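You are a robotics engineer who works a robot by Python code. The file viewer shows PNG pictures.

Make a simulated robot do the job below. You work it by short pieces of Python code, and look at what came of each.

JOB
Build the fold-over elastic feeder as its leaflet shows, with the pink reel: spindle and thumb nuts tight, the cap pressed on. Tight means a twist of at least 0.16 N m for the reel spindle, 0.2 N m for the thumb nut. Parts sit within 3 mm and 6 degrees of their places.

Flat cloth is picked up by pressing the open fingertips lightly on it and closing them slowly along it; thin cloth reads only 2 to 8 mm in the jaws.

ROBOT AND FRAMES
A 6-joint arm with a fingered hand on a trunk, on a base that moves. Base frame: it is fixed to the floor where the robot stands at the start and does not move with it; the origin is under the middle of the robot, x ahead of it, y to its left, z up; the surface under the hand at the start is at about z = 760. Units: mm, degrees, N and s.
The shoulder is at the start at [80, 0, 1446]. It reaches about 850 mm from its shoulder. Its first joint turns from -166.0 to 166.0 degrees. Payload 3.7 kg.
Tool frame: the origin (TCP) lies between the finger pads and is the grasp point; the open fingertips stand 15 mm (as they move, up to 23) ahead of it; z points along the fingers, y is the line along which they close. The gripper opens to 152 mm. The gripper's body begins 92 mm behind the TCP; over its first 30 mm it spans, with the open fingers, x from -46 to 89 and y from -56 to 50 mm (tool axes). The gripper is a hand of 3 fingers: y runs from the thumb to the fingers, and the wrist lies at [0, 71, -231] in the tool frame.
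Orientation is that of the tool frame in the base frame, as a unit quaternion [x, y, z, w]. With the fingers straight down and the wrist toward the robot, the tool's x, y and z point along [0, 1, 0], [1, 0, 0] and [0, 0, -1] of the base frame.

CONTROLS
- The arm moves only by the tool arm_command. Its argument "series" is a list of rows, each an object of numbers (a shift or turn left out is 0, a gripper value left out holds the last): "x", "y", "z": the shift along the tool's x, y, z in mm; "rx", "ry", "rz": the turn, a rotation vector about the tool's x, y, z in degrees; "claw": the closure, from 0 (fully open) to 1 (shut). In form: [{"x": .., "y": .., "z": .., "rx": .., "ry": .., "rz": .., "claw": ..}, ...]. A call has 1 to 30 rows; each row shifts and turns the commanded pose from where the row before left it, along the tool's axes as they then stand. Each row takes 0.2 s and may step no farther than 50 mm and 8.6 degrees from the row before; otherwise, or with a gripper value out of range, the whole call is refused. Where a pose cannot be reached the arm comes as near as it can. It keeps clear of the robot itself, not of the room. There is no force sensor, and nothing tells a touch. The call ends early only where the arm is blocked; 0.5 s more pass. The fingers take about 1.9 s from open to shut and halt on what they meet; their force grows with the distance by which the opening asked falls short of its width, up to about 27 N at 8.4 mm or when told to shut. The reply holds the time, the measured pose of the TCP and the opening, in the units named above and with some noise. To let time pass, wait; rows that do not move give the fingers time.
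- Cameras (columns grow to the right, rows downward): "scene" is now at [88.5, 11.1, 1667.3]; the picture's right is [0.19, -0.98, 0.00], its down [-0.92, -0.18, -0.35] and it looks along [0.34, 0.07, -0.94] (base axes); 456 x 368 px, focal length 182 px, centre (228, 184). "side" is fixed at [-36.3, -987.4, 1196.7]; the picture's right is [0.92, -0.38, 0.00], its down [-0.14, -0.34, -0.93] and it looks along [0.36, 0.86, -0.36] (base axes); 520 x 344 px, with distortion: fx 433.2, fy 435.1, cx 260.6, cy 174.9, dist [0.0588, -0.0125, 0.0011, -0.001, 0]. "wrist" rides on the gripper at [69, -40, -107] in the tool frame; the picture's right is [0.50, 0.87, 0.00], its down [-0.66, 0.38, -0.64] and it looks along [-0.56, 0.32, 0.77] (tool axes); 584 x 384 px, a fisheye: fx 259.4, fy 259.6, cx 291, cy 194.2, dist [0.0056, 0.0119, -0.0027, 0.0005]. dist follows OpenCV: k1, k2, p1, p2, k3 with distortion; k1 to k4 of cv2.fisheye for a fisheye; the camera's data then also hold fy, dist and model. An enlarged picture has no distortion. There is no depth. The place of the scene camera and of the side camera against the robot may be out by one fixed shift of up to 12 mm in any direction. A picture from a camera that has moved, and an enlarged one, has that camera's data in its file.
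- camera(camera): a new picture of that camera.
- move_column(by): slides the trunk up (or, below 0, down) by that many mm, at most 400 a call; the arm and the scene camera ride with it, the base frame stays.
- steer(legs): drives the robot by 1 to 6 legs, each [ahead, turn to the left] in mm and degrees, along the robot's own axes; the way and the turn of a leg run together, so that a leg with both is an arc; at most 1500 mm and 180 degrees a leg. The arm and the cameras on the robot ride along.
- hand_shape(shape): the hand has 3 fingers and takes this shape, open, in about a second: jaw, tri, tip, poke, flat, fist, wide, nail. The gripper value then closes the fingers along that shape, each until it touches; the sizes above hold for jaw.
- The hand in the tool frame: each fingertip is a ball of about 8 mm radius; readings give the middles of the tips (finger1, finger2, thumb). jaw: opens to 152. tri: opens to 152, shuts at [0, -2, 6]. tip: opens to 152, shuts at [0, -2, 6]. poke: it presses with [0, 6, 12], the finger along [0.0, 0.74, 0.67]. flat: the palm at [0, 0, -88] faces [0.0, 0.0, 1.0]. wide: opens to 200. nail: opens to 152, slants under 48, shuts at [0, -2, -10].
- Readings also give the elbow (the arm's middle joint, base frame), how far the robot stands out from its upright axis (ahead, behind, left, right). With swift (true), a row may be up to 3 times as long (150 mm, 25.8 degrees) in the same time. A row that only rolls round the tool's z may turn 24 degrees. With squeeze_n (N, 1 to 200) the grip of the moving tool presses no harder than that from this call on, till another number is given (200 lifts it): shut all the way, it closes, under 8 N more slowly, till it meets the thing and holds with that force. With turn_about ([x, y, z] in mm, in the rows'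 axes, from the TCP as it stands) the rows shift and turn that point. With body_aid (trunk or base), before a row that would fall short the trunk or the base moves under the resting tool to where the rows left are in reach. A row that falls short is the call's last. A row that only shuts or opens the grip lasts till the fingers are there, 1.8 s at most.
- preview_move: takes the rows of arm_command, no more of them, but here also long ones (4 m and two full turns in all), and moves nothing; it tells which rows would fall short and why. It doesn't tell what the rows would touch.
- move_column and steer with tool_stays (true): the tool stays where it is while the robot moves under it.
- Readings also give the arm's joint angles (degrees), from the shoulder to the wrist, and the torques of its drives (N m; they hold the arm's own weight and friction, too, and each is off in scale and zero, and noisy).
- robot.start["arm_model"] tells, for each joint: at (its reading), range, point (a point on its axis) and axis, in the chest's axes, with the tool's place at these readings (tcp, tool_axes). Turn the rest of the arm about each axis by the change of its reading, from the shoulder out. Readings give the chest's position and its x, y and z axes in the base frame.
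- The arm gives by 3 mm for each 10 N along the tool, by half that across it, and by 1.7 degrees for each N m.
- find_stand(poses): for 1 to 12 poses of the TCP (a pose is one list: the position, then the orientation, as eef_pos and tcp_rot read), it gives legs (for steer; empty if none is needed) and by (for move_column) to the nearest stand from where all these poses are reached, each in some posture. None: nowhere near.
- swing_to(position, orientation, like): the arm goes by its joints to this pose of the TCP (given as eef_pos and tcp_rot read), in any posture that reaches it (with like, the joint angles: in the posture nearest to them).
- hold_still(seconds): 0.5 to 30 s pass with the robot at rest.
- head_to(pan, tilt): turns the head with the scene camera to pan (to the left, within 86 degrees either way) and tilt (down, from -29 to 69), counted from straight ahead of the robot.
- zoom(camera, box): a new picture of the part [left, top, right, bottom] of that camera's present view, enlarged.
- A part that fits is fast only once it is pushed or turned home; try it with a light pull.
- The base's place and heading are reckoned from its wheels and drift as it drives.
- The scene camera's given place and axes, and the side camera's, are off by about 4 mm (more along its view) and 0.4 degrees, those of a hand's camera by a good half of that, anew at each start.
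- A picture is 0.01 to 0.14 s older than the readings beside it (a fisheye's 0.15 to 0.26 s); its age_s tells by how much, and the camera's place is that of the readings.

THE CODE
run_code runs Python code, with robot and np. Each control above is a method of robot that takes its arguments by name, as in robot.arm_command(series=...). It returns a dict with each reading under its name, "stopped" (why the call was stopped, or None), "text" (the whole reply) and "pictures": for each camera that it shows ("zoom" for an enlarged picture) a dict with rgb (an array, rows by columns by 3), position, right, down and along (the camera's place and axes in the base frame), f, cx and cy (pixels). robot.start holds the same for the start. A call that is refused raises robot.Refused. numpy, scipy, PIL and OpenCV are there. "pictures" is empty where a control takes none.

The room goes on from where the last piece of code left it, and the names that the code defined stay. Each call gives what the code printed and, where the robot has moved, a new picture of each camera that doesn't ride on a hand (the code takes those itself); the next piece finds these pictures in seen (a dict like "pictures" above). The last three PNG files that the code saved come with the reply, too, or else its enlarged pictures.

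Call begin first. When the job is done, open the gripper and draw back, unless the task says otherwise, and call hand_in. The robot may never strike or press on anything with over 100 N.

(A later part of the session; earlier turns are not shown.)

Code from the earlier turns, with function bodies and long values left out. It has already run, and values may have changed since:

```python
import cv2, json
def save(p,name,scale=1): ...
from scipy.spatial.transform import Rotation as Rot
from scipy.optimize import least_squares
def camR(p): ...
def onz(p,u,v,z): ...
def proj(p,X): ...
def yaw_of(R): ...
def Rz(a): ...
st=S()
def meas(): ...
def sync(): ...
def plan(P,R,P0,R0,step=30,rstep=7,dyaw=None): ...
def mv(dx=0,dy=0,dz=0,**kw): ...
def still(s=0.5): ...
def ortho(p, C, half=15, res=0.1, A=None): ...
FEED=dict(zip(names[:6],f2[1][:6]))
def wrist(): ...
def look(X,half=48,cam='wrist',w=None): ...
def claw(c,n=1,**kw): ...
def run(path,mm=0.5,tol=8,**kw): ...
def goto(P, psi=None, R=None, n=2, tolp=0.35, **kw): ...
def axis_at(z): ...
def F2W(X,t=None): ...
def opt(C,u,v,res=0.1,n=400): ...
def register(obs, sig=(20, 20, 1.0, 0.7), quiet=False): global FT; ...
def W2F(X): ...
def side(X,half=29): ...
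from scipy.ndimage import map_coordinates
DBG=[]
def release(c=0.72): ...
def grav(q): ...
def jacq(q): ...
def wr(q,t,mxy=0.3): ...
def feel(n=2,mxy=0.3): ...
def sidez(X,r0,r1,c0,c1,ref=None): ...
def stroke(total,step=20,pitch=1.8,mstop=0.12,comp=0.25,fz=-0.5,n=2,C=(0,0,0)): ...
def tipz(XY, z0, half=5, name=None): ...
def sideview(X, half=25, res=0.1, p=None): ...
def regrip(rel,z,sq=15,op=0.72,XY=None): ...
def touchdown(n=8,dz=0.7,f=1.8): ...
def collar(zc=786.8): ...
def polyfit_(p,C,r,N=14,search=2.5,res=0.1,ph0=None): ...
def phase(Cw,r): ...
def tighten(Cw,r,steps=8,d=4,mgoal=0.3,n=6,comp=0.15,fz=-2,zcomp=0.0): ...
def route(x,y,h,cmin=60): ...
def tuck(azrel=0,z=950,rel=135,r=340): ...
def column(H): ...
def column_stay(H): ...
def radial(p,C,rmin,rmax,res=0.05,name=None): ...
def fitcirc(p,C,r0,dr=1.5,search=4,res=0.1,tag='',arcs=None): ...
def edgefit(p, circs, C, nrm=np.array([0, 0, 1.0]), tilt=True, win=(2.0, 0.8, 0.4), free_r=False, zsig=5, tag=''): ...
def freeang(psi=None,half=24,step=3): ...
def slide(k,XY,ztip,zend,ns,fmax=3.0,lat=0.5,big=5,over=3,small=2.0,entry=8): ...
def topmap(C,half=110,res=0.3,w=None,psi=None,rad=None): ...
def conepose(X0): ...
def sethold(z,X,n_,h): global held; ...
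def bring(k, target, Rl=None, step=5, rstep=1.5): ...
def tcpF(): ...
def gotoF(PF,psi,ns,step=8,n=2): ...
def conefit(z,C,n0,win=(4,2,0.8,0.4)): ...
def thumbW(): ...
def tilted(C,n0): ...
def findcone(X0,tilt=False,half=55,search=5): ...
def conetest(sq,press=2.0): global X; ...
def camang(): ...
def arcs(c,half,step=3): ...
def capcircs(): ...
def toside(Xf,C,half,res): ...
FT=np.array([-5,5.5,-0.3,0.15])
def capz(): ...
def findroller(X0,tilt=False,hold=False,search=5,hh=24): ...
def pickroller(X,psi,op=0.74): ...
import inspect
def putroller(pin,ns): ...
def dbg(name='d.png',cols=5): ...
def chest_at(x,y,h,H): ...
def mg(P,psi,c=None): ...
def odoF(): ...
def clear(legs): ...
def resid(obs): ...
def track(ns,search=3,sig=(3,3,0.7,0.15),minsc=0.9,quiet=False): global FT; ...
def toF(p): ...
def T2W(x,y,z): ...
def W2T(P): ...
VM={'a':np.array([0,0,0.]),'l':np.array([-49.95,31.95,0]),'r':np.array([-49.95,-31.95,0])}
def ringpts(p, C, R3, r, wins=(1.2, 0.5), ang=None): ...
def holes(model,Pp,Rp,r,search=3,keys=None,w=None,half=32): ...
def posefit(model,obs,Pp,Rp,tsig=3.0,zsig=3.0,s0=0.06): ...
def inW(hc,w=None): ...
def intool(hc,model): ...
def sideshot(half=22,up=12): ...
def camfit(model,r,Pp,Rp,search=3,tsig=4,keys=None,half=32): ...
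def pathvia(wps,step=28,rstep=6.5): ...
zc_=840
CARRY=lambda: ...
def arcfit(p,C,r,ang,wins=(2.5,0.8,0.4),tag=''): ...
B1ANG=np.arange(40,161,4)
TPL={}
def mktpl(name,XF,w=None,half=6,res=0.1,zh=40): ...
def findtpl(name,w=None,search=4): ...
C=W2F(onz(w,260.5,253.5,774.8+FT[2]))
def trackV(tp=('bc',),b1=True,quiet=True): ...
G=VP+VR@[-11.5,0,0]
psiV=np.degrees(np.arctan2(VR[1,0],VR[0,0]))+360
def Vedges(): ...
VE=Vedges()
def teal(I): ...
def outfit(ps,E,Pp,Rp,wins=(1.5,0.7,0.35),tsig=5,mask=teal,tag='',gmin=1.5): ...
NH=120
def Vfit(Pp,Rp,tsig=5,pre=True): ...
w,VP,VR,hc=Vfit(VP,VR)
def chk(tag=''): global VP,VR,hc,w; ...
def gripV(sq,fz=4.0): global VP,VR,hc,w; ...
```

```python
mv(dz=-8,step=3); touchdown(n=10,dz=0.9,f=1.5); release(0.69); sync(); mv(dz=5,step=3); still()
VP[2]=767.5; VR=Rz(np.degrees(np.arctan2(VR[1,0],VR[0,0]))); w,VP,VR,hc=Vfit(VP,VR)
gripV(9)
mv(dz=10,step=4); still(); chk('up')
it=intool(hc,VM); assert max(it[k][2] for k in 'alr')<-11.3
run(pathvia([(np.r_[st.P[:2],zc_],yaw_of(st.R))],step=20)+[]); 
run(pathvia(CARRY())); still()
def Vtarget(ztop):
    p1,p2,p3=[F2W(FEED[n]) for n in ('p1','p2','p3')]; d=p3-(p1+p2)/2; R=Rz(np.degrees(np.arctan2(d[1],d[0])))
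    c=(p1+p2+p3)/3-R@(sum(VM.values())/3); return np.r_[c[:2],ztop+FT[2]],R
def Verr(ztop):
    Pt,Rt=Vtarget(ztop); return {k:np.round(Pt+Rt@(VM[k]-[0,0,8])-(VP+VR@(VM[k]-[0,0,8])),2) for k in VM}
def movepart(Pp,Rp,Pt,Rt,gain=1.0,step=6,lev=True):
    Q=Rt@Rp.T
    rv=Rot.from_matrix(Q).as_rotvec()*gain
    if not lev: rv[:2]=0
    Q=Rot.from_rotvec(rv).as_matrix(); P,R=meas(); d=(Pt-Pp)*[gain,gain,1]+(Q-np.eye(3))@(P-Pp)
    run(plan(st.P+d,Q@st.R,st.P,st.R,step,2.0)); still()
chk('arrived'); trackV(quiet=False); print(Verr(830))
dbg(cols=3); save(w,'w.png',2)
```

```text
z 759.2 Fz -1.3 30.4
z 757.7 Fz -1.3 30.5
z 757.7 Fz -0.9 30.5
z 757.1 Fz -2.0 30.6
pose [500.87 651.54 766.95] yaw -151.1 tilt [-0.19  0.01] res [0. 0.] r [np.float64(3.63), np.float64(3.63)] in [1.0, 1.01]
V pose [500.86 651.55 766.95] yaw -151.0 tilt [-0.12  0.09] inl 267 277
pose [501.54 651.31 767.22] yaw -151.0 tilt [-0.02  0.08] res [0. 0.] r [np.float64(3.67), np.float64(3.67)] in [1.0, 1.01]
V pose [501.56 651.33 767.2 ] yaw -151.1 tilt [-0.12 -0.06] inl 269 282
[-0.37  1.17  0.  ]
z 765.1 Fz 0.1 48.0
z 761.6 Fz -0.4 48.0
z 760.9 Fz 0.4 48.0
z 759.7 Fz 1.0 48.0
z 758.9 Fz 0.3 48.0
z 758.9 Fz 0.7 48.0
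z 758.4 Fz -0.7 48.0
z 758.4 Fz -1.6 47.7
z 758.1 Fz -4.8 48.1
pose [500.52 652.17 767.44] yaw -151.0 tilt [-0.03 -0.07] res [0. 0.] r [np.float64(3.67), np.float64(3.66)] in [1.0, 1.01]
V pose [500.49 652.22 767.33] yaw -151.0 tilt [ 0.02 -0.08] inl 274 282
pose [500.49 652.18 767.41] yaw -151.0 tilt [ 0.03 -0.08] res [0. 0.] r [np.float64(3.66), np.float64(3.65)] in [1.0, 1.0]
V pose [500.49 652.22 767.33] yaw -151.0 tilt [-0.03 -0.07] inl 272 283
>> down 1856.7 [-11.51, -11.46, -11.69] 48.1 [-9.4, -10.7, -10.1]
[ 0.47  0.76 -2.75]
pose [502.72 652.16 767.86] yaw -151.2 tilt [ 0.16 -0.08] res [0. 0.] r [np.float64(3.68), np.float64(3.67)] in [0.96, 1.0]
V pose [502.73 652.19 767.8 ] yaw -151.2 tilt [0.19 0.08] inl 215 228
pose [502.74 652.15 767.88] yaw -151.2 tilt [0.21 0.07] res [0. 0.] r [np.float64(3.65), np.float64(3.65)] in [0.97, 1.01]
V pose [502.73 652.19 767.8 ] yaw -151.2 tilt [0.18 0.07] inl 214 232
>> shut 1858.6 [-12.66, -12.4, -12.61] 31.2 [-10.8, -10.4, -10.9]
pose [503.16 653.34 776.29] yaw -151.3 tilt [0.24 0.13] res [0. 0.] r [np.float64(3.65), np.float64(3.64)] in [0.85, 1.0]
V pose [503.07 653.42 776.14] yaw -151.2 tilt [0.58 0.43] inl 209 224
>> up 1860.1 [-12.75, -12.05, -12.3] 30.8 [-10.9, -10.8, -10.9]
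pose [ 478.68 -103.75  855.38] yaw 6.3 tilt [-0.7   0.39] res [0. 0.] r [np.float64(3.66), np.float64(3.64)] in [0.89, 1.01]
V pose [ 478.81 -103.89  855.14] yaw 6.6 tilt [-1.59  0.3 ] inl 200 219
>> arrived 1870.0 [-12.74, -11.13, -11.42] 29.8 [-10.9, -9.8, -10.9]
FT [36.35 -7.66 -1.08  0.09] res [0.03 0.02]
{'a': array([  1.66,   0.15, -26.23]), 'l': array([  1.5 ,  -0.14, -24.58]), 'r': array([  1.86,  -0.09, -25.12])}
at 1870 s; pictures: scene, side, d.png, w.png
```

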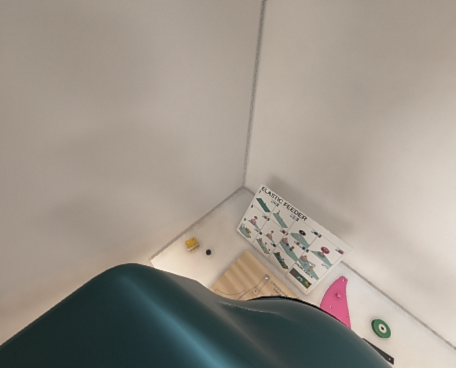

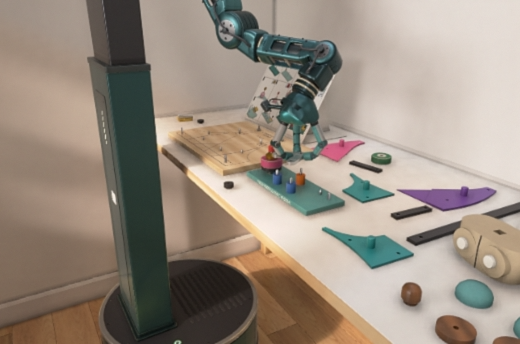

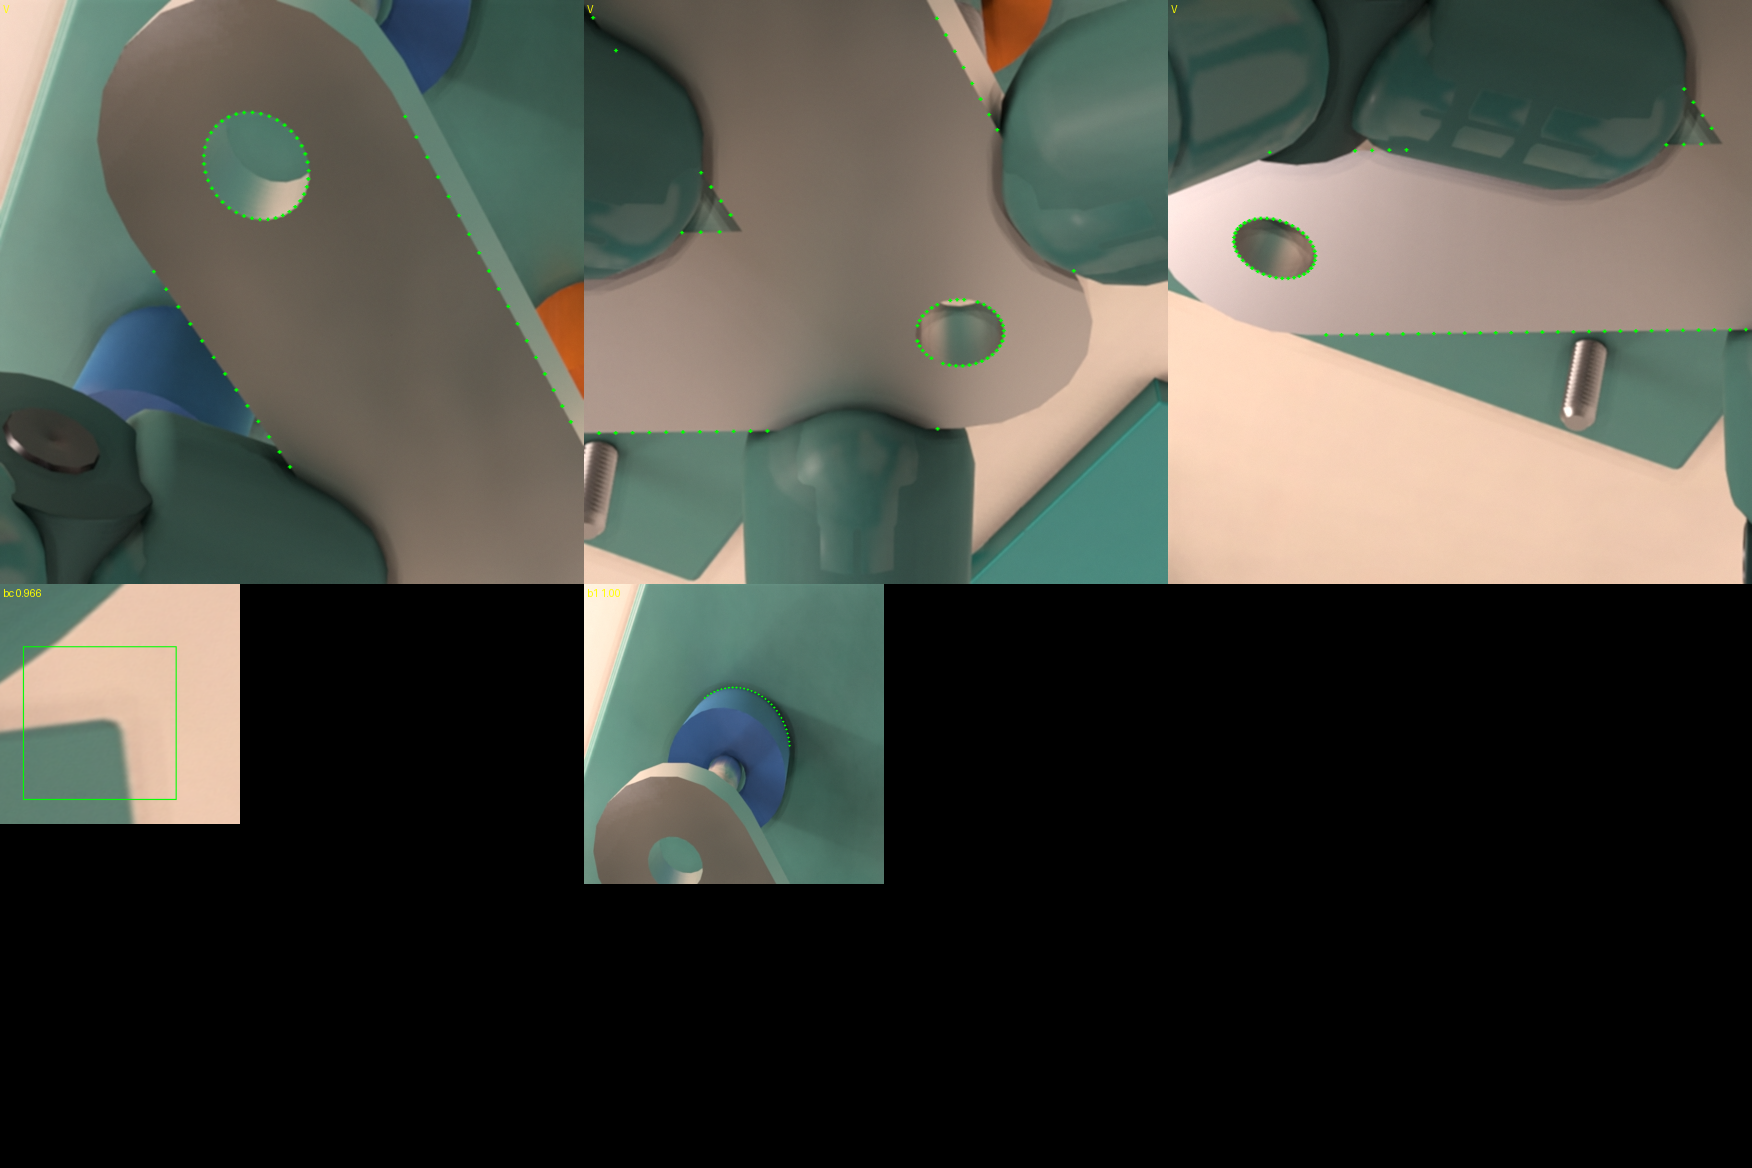

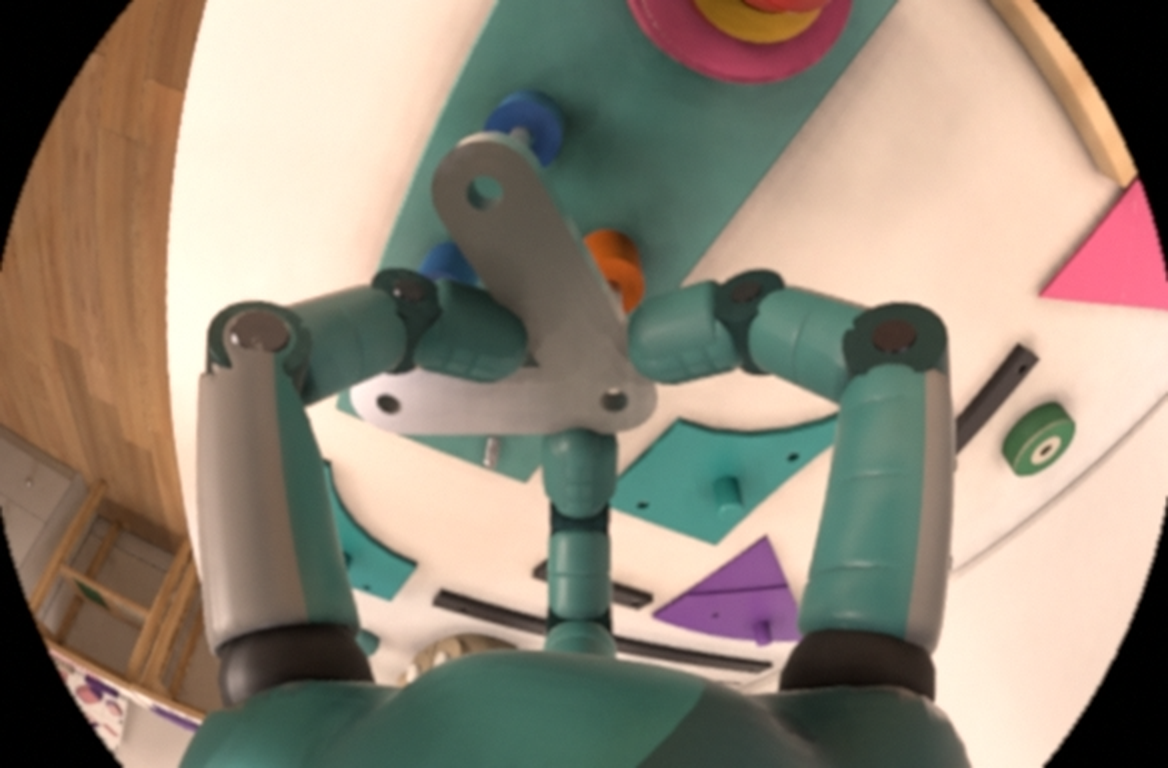

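```python
im,hf,rs,zh=TPL['bc']; TPL['bc']=(im[20:-20,20:-20].copy(),hf-2,rs,zh)
trackV(quiet=False)
movepart(VP,VR,*Vtarget(828)); chk(); trackV(quiet=False); e=Verr(827); print(e)
for i in range(2):
    if max(np.linalg.norm(v[:2]) for v in e.values())<0.7: break
    movepart(VP,VR,*Vtarget(827),gain=0.8,lev=False); chk(); trackV(quiet=False); e=Verr(827); print(e)
dbg(cols=3); save(side([420,-100,815],half=29),'b.png',2)
```

```text
FT [36.37 -7.47 -0.95  0.17] res [0. 0.]
pose [ 482.82 -104.1   826.48] yaw 7.3 tilt [-0.08 -0.33] res [0. 0.] r [np.float64(3.64), np.float64(3.66)] in [0.94, 1.01]
V pose [ 482.78 -104.07  826.52] yaw 7.2 tilt [-0.18 -0.85] inl 209 220
>>  1872.2 [-12.73, -11.3, -10.96] 30.2 [-11.0, -12.3, -10.9]
FT [38.02 -7.61 -0.61  0.03] res [0.01 0.  ]
{'a': array([-0.43,  0.21, -0.13]), 'l': array([-0.27,  0.54, -0.3 ]), 'r': array([-0.66,  0.49,  0.6 ])}
pose [ 480.74 -103.29  825.33] yaw 7.3 tilt [-0.07 -0.83] res [0. 0.] r [np.float64(3.65), np.float64(3.66)] in [0.96, 0.94]
V pose [ 480.73 -103.3   825.32] yaw 7.4 tilt [ 0.09 -0.43] inl 206 222
>>  1873.4 [-12.52, -11.17, -11.23] 30.3 [-11.5, -12.3, -10.9]
FT [36.67 -7.54 -1.29  0.17] res [0.01 0.01]
{'a': array([ 0.29, -0.4 ,  0.39]), 'l': array([ 0.45, -0.09,  0.15]), 'r': array([ 0.08, -0.13,  0.64])}
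at 1873 s; pictures: scene, side, d.png, b.png
```

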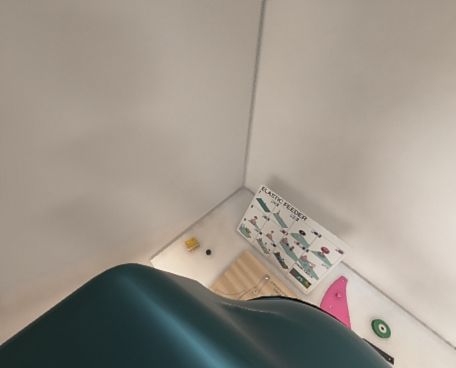

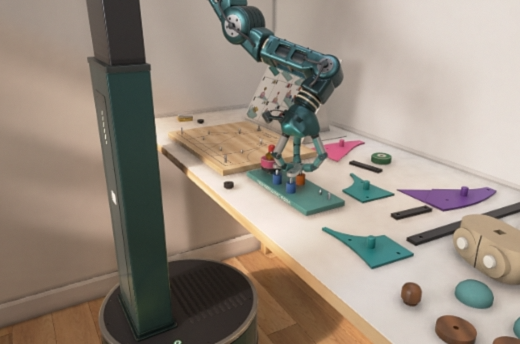

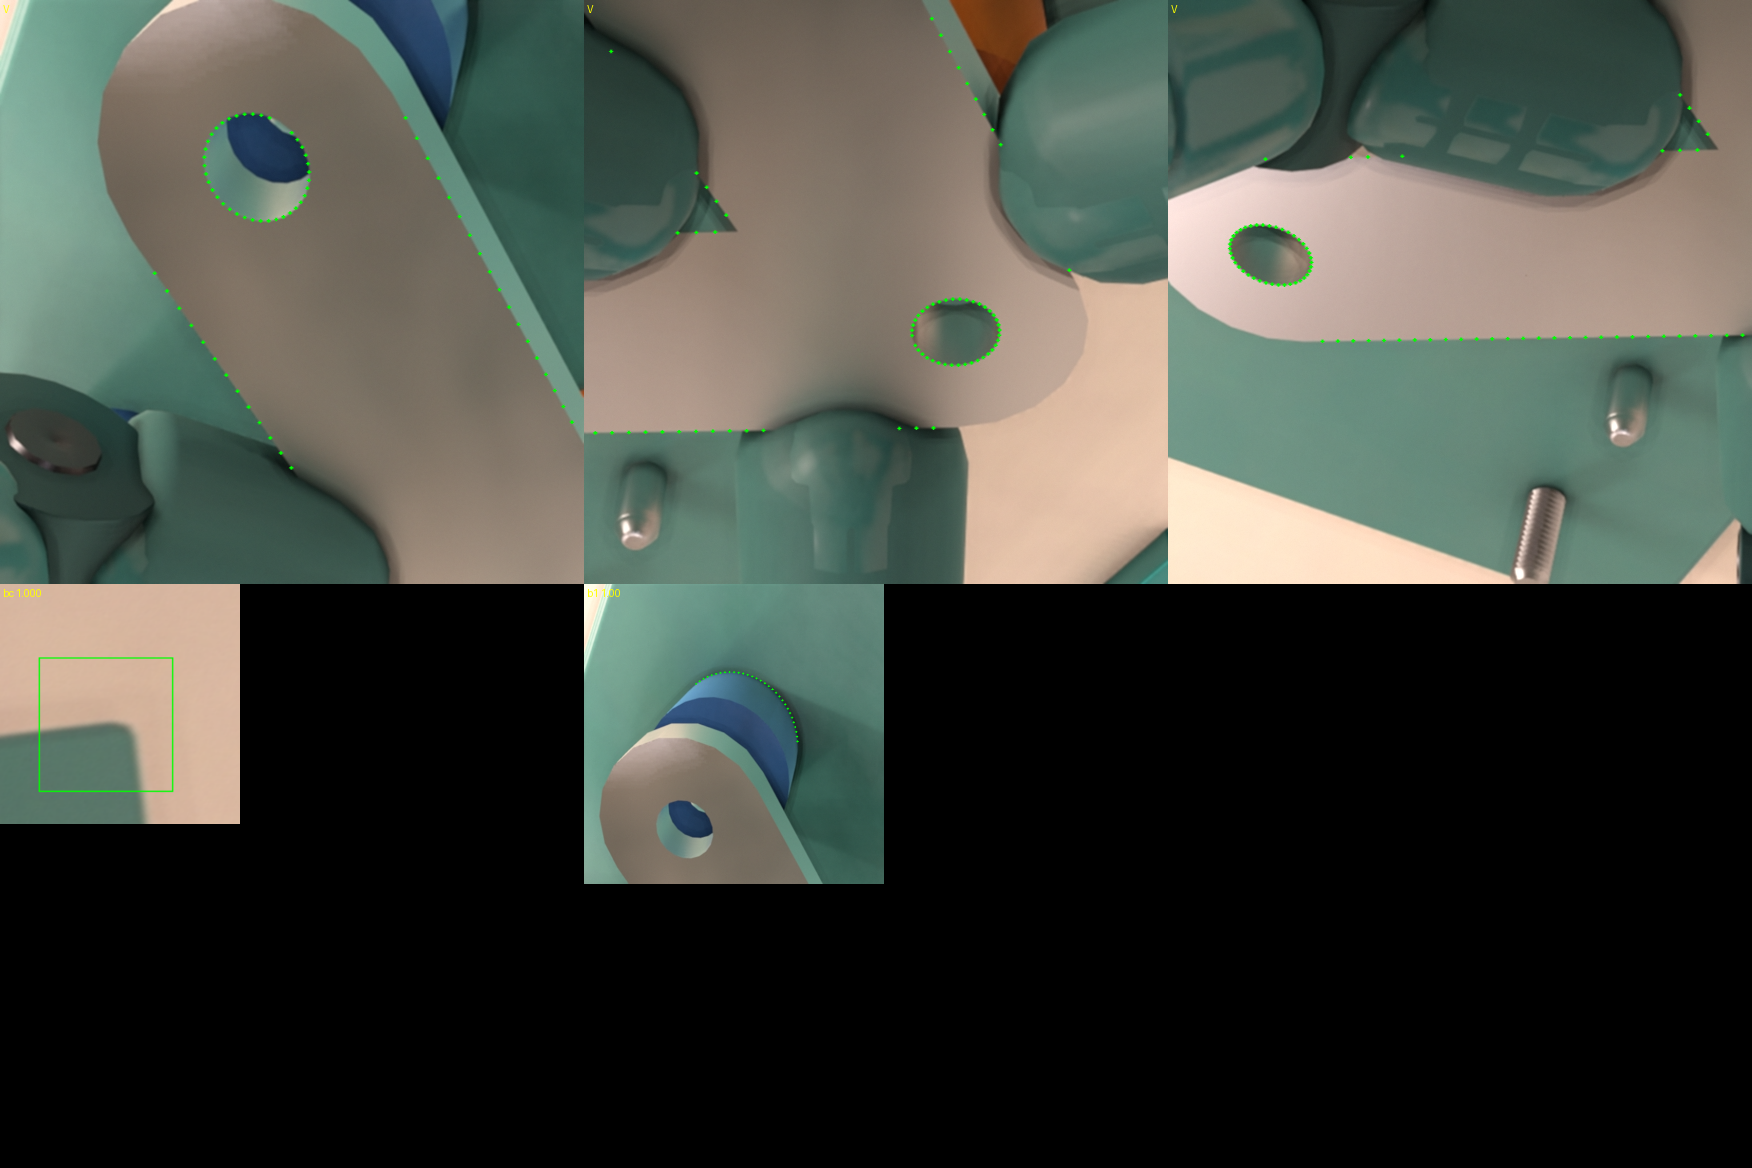

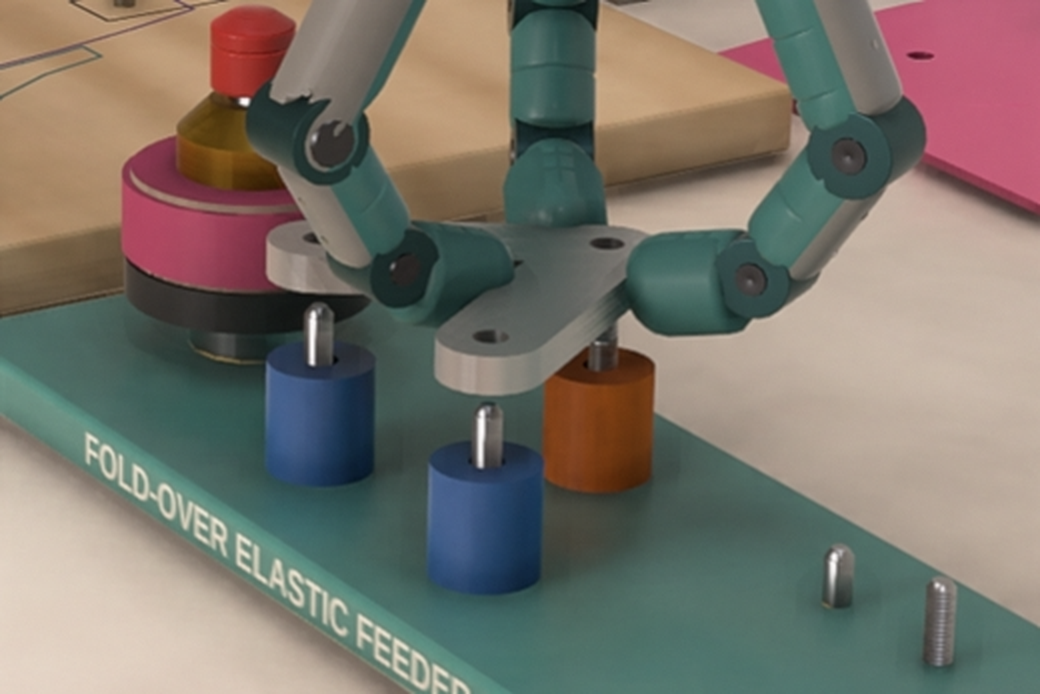

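```python
import io, contextlib
def quietly(f,*a,**k):
    with contextlib.redirect_stdout(io.StringIO()): return f(*a,**k)
W0=feel(2); e=Verr(806.8)
for i in range(12):
    em=np.mean(list(e.values()),0); dz=min(3.0,max(1.0,-em[2]-0.5))
    mv(em[0]*0.5,em[1]*0.5,-dz,step=3); Wf=feel(1)-W0
    quietly(chk); quietly(trackV); e=Verr(806.8); it=intool(hc,VM)
    print(i,{k:v.tolist() for k,v in e.items()},'F',Wf[:3],[float(it[k][2]) for k in 'alr'])
    if Wf[2]<-3.5 or np.linalg.norm(Wf[:2])>5 or np.ptp([v[2] for v in e.values()])>3.5 or min(v[2] for v in e.values())>0.5: break
DBG[:]=DBG[:3]; dbg(cols=3); save(side([420,-100,815],half=29),'b.png',2)
```

```text
0 {'a': [-0.44, 0.47, -16.63], 'l': [-0.33, 0.69, -16.49], 'r': [-0.6, 0.67, -15.98]} F [-0.37  0.96  0.77] [-12.66, -10.93, -10.98]
1 {'a': [-0.17, 0.26, -13.48], 'l': [-0.03, 0.52, -13.11], 'r': [-0.36, 0.5, -12.51]} F [-0.52  0.61  0.32] [-13.07, -11.1, -11.06]
2 {'a': [-0.13, -0.6, -10.79], 'l': [0.02, -0.3, -10.69], 'r': [-0.35, -0.32, -10.19]} F [ 1.88 -2.9  -2.83] [-12.96, -11.26, -11.32]
3 {'a': [0.5, 0.6, -5.34], 'l': [0.63, 0.87, -5.44], 'r': [0.3, 0.86, -4.96]} F [-0.8   1.41  1.13] [-12.69, -11.2, -11.28]
4 {'a': [0.58, 0.05, -5.36], 'l': [0.7, 0.28, -5.31], 'r': [0.4, 0.28, -4.7]} F [-0.25  0.88  0.51] [-12.65, -11.12, -10.98]
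5 {'a': [0.09, -0.49, -2.13], 'l': [0.24, -0.2, -2.41], 'r': [-0.14, -0.21, -1.59]} F [-0.36  0.59 -0.17] [-12.71, -11.4, -11.14]
6 {'a': [0.15, -0.56, -1.05], 'l': [0.33, -0.21, -1.04], 'r': [-0.12, -0.23, -0.94]} F [ 1.13 -1.57 -2.32] [-12.7, -11.21, -11.58]
7 {'a': [0.12, -0.46, -0.97], 'l': [0.31, -0.09, -0.93], 'r': [-0.15, -0.11, -0.93]} F [-0.29  0.49 -1.99] [-12.77, -11.24, -11.72]
8 {'a': [0.07, -0.54, -1.26], 'l': [0.27, -0.16, -1.41], 'r': [-0.2, -0.18, -1.24]} F [ 1.14 -1.16 -5.17] [-13.01, -11.61, -11.73]
at 1886 s; pictures: scene, side, d.png, b.png
```

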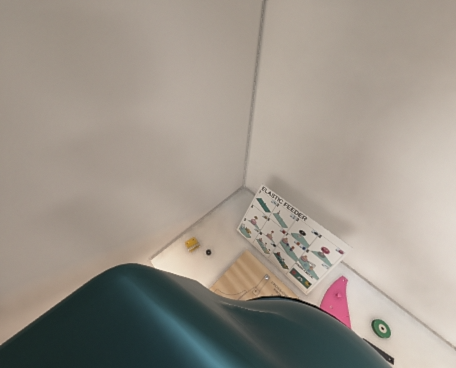

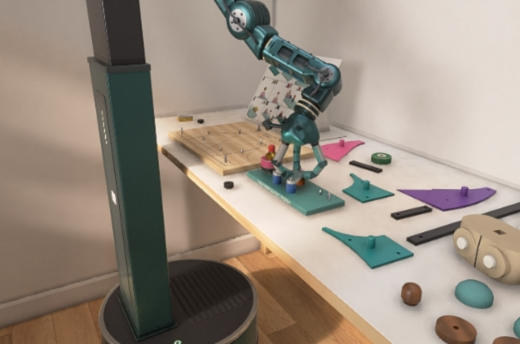

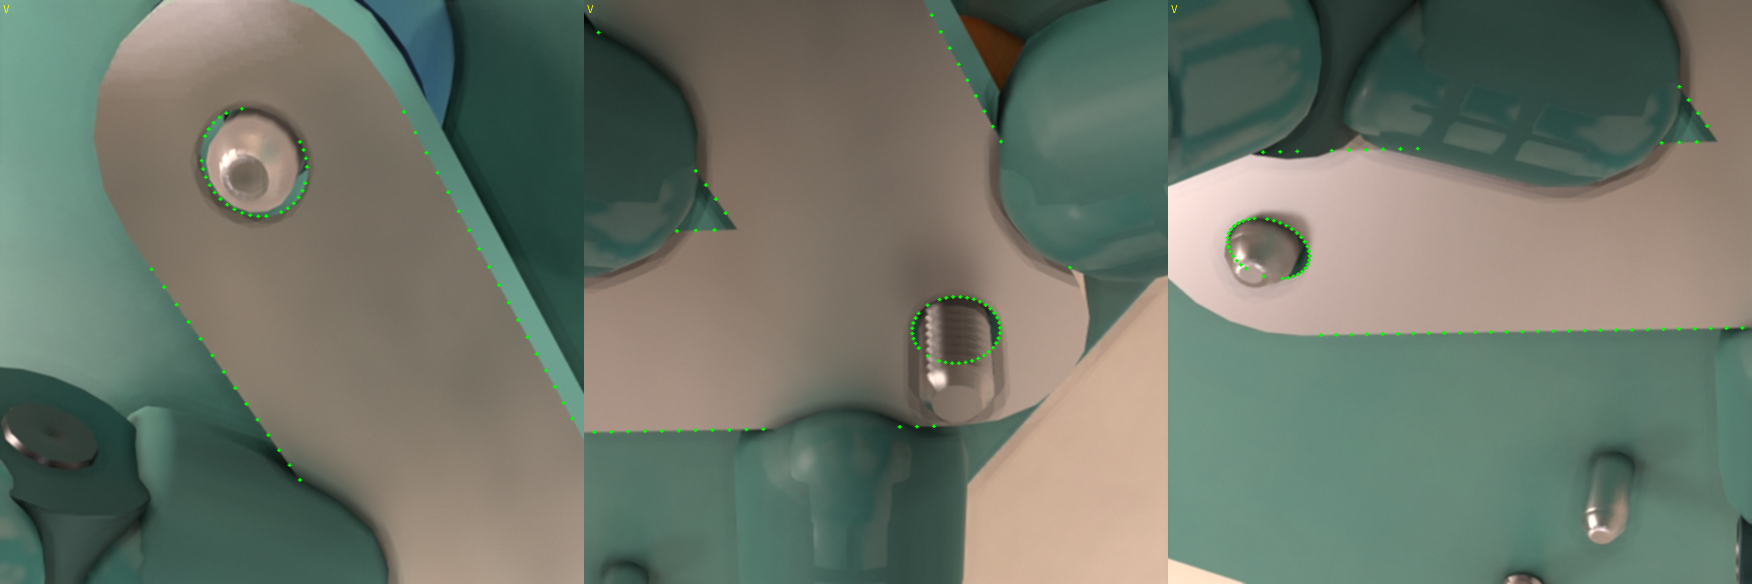

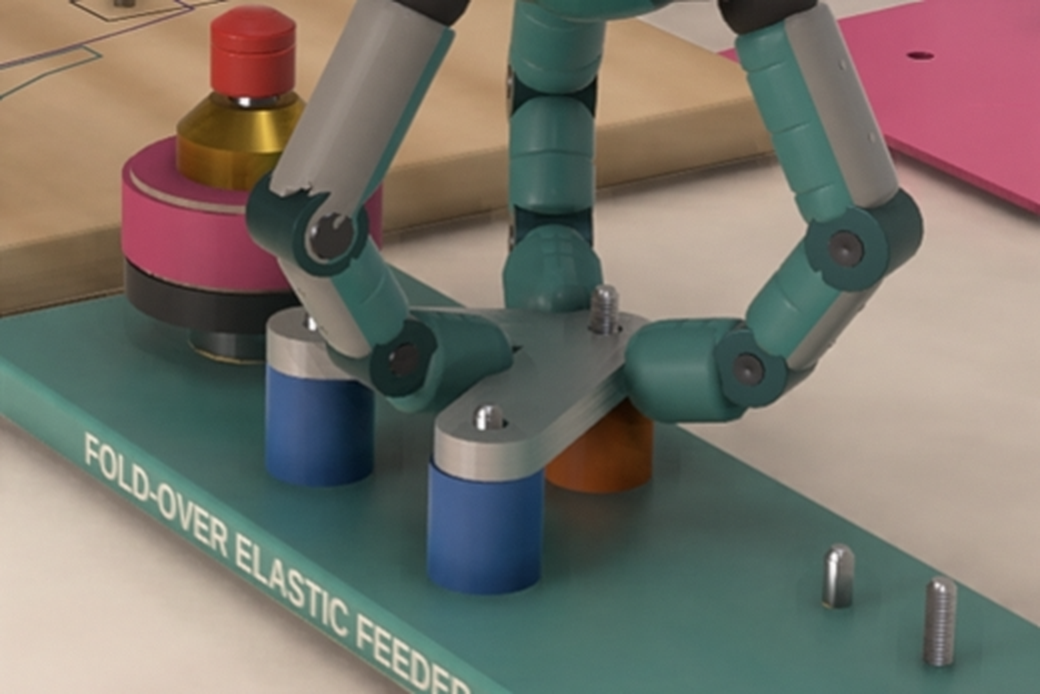

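```python
print(release(0.70)); sync(); mv(dz=25,step=5); mv(dz=zc_+5-st.P[2],step=10); still()
save(side([420,-100,800],half=29),'b.png',2)
zc_=845
run(pathvia(CARRY()[::-1][1:]+[(T2W(450,610,860),205)])); still()
w=wrist(); save(w,'w.png',2)
```

```text
46.6
time_s: 1899.6
eef_pos: [415.8, 652.1, 855.0]
tcp_rot: [0.842, -0.54, 0.001, 0.001]
opening: 46.4
shape: nail
fingertips: [[25.9, 14.0, -10.5], [-26.0, 15.2, -9.7], [0.4, -30.9, -10.3]]
joint angles: [-74.5, 9.4, 0.0, 86.6, -34.1, -74.8, -119.8]
joint torques: [1.42, 7.92, -0.34, 5.4, -0.47, 0.36, 0.1]
elbow: [312.4, 362.8, 1093.6]
joints allow a turn about the tool's z of: [80.0, -40.0]
trunk travel left (down, up): [-785.0, 55.0]
robot x, y, heading: [224.6, 261.5, 7.6]
stands out: [325.0, 268.0, 425.0, 304.0]
chest position: [223.2, 262.4, 1424.6]
chest axes: [[0.9915, 0.1304, 0.0], [-0.1304, 0.9915, 0.0001], [0.0, -0.0001, 1.0]]
head pan, tilt: [44.9, 50.0]
Traceback (most recent call last):
  File "code164", line 4, in <module>
    run(pathvia(CARRY()[::-1][1:]+[(T2W(450,610,860),205)])); still()
    ~~~^^^^^^^^^^^^^^^^^^^^^^^^^^^^^^^^^^^^^^^^^^^^^^^^^^^^^
  File "code22", line 11, in run
    print(r['text']); sync(); raise RuntimeError('stopped/short')
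                              ^^^^^^^^^^^^^^^^^^^^^^^^^^^^^^^^^^^
RuntimeError: stopped/short
at 1900 s; pictures: scene, side, b.png
```

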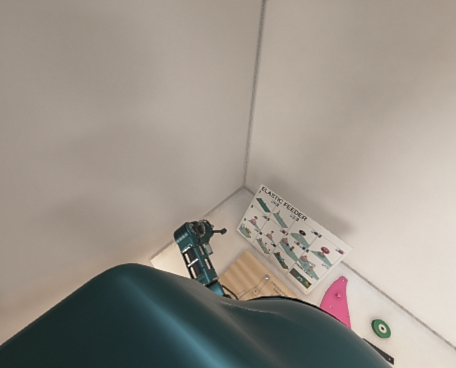

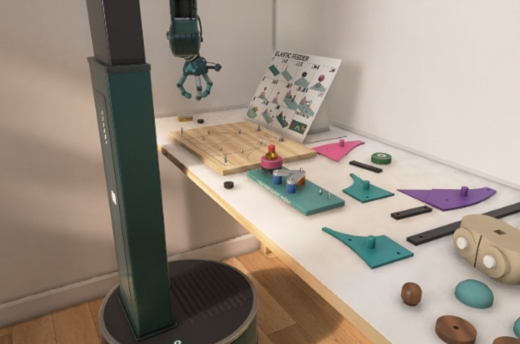

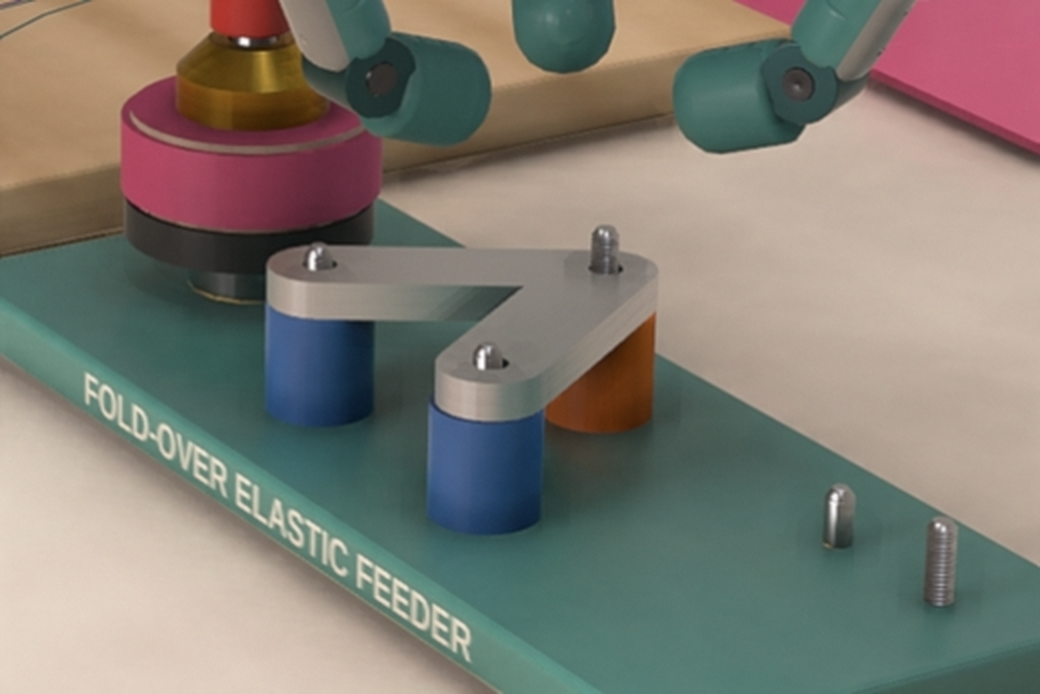

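```python
print(feel(2)[:3]); sync()
goto(T2W(425,640,850),psi=205); w1=wrist(); save(w1,'w.png',2)
Fc=T2W(420,682,768); zf1=look(Fc,half=60,w=w1); save(zf1,'a.png',2)
save(side(W2F(Fc),half=20),'b.png',2)
```

```text
[-0.2   1.79 -0.81]
at 1903 s; pictures: scene, side, w.png, a.png, b.png
```

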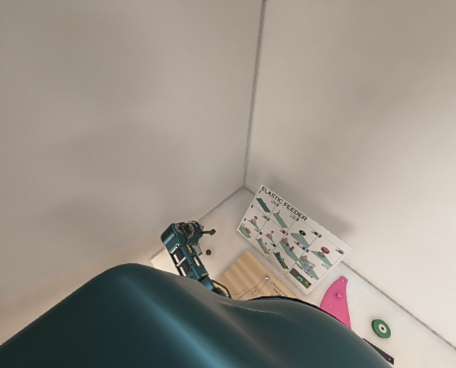

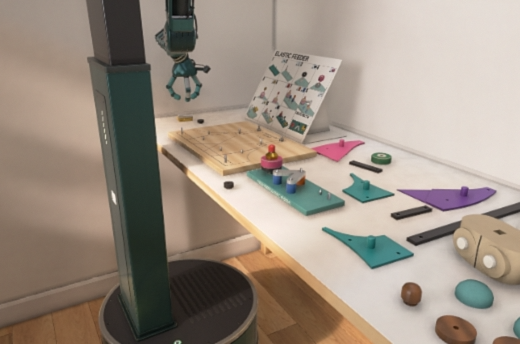

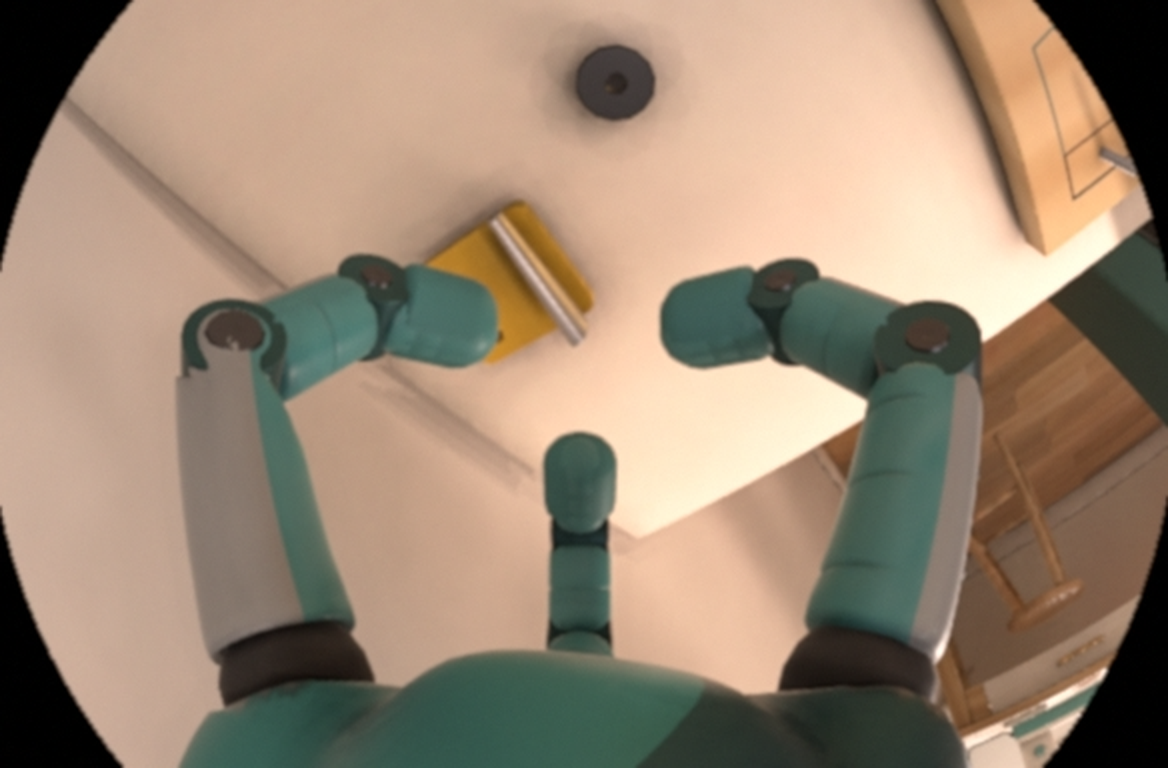

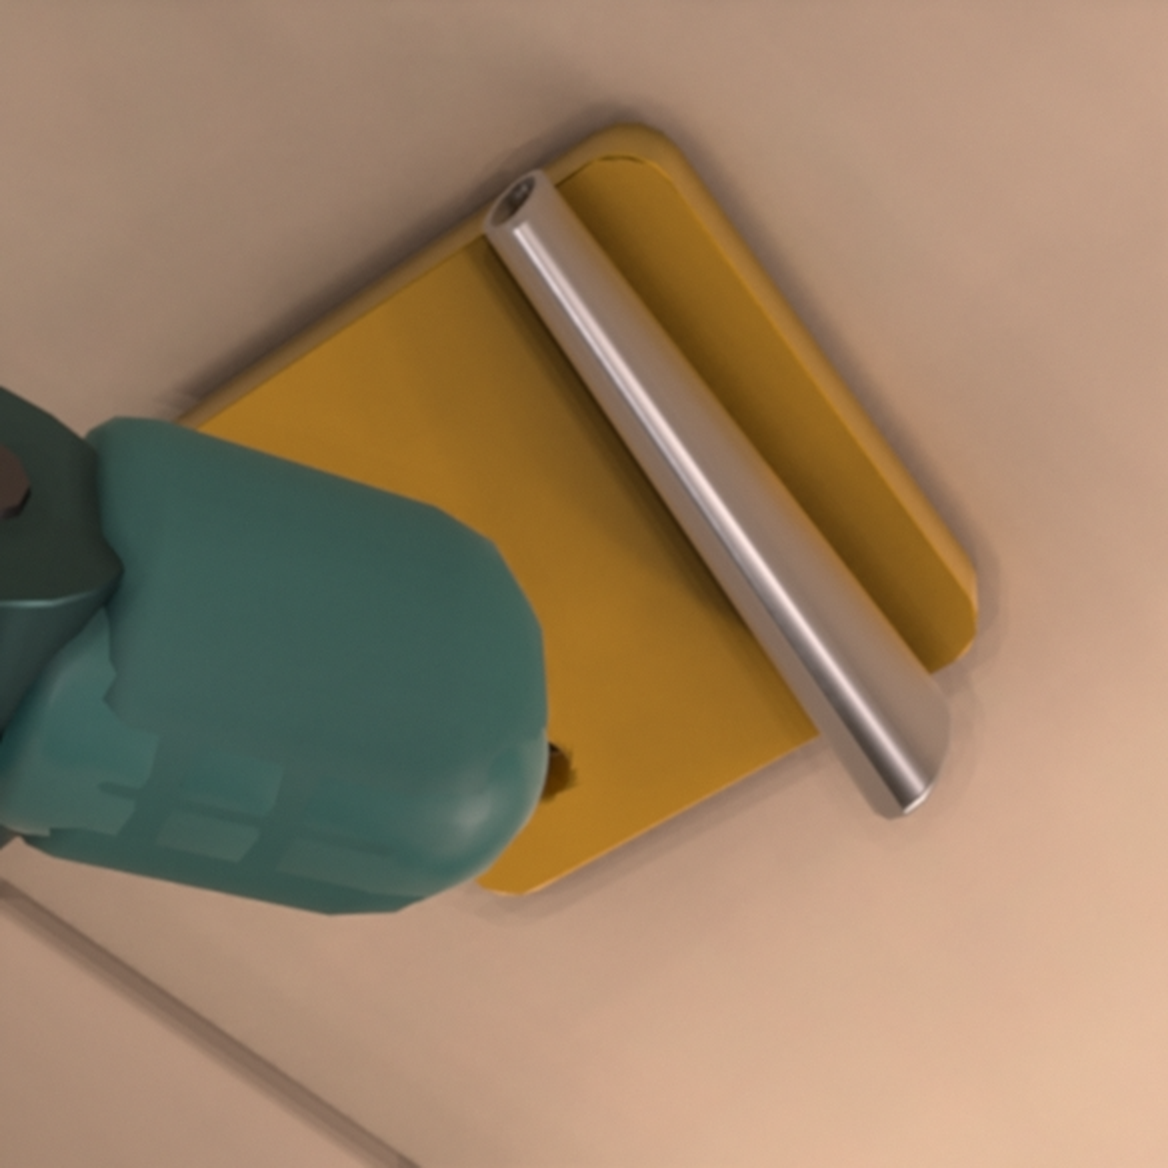

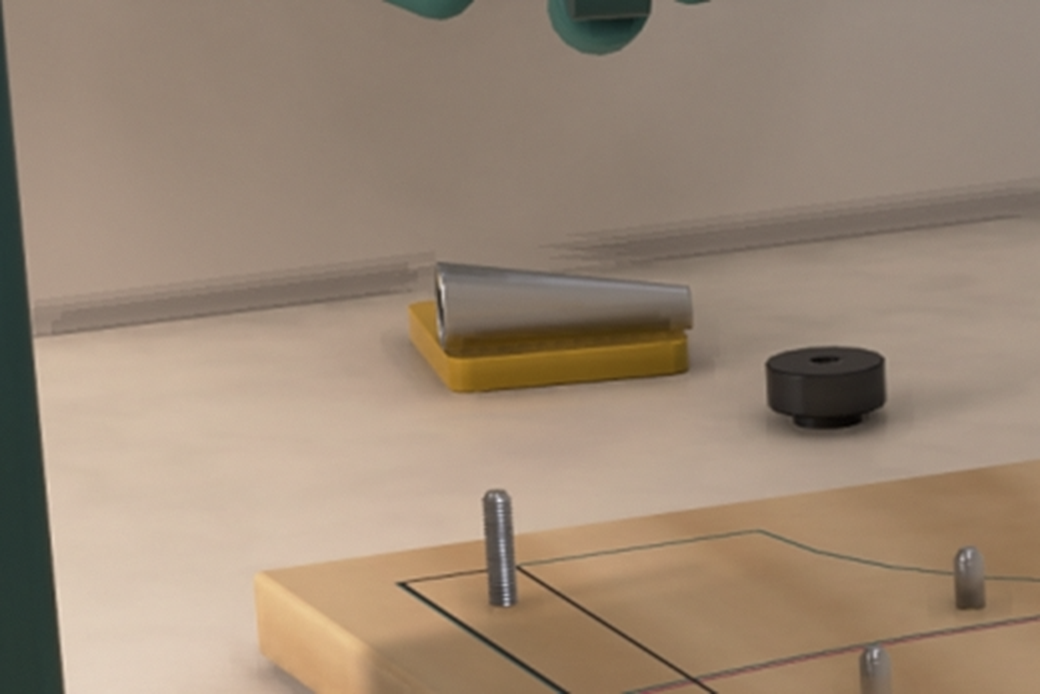

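```python
goto(T2W(400,675,840),psi=205); w2=wrist(); save(w2,'w.png',1.5)
Fc=T2W(420,682,767.5); zf2=look(Fc,half=66,w=w2)
o=ortho(zf2,Fc,45,0.09); save(o,'a.png'); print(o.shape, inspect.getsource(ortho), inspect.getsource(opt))
save(zf2,'b.png',1.6)
```

```text
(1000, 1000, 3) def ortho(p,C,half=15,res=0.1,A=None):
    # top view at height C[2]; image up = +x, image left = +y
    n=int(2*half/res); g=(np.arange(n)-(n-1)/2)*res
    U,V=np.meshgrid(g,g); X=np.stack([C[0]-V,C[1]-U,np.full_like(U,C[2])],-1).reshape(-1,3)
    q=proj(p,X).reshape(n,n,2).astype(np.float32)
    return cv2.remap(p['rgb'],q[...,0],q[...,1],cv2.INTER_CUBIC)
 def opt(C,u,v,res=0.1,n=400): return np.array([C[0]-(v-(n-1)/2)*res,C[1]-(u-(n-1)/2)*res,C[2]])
at 1905 s; pictures: scene, side, w.png, a.png, b.png
```

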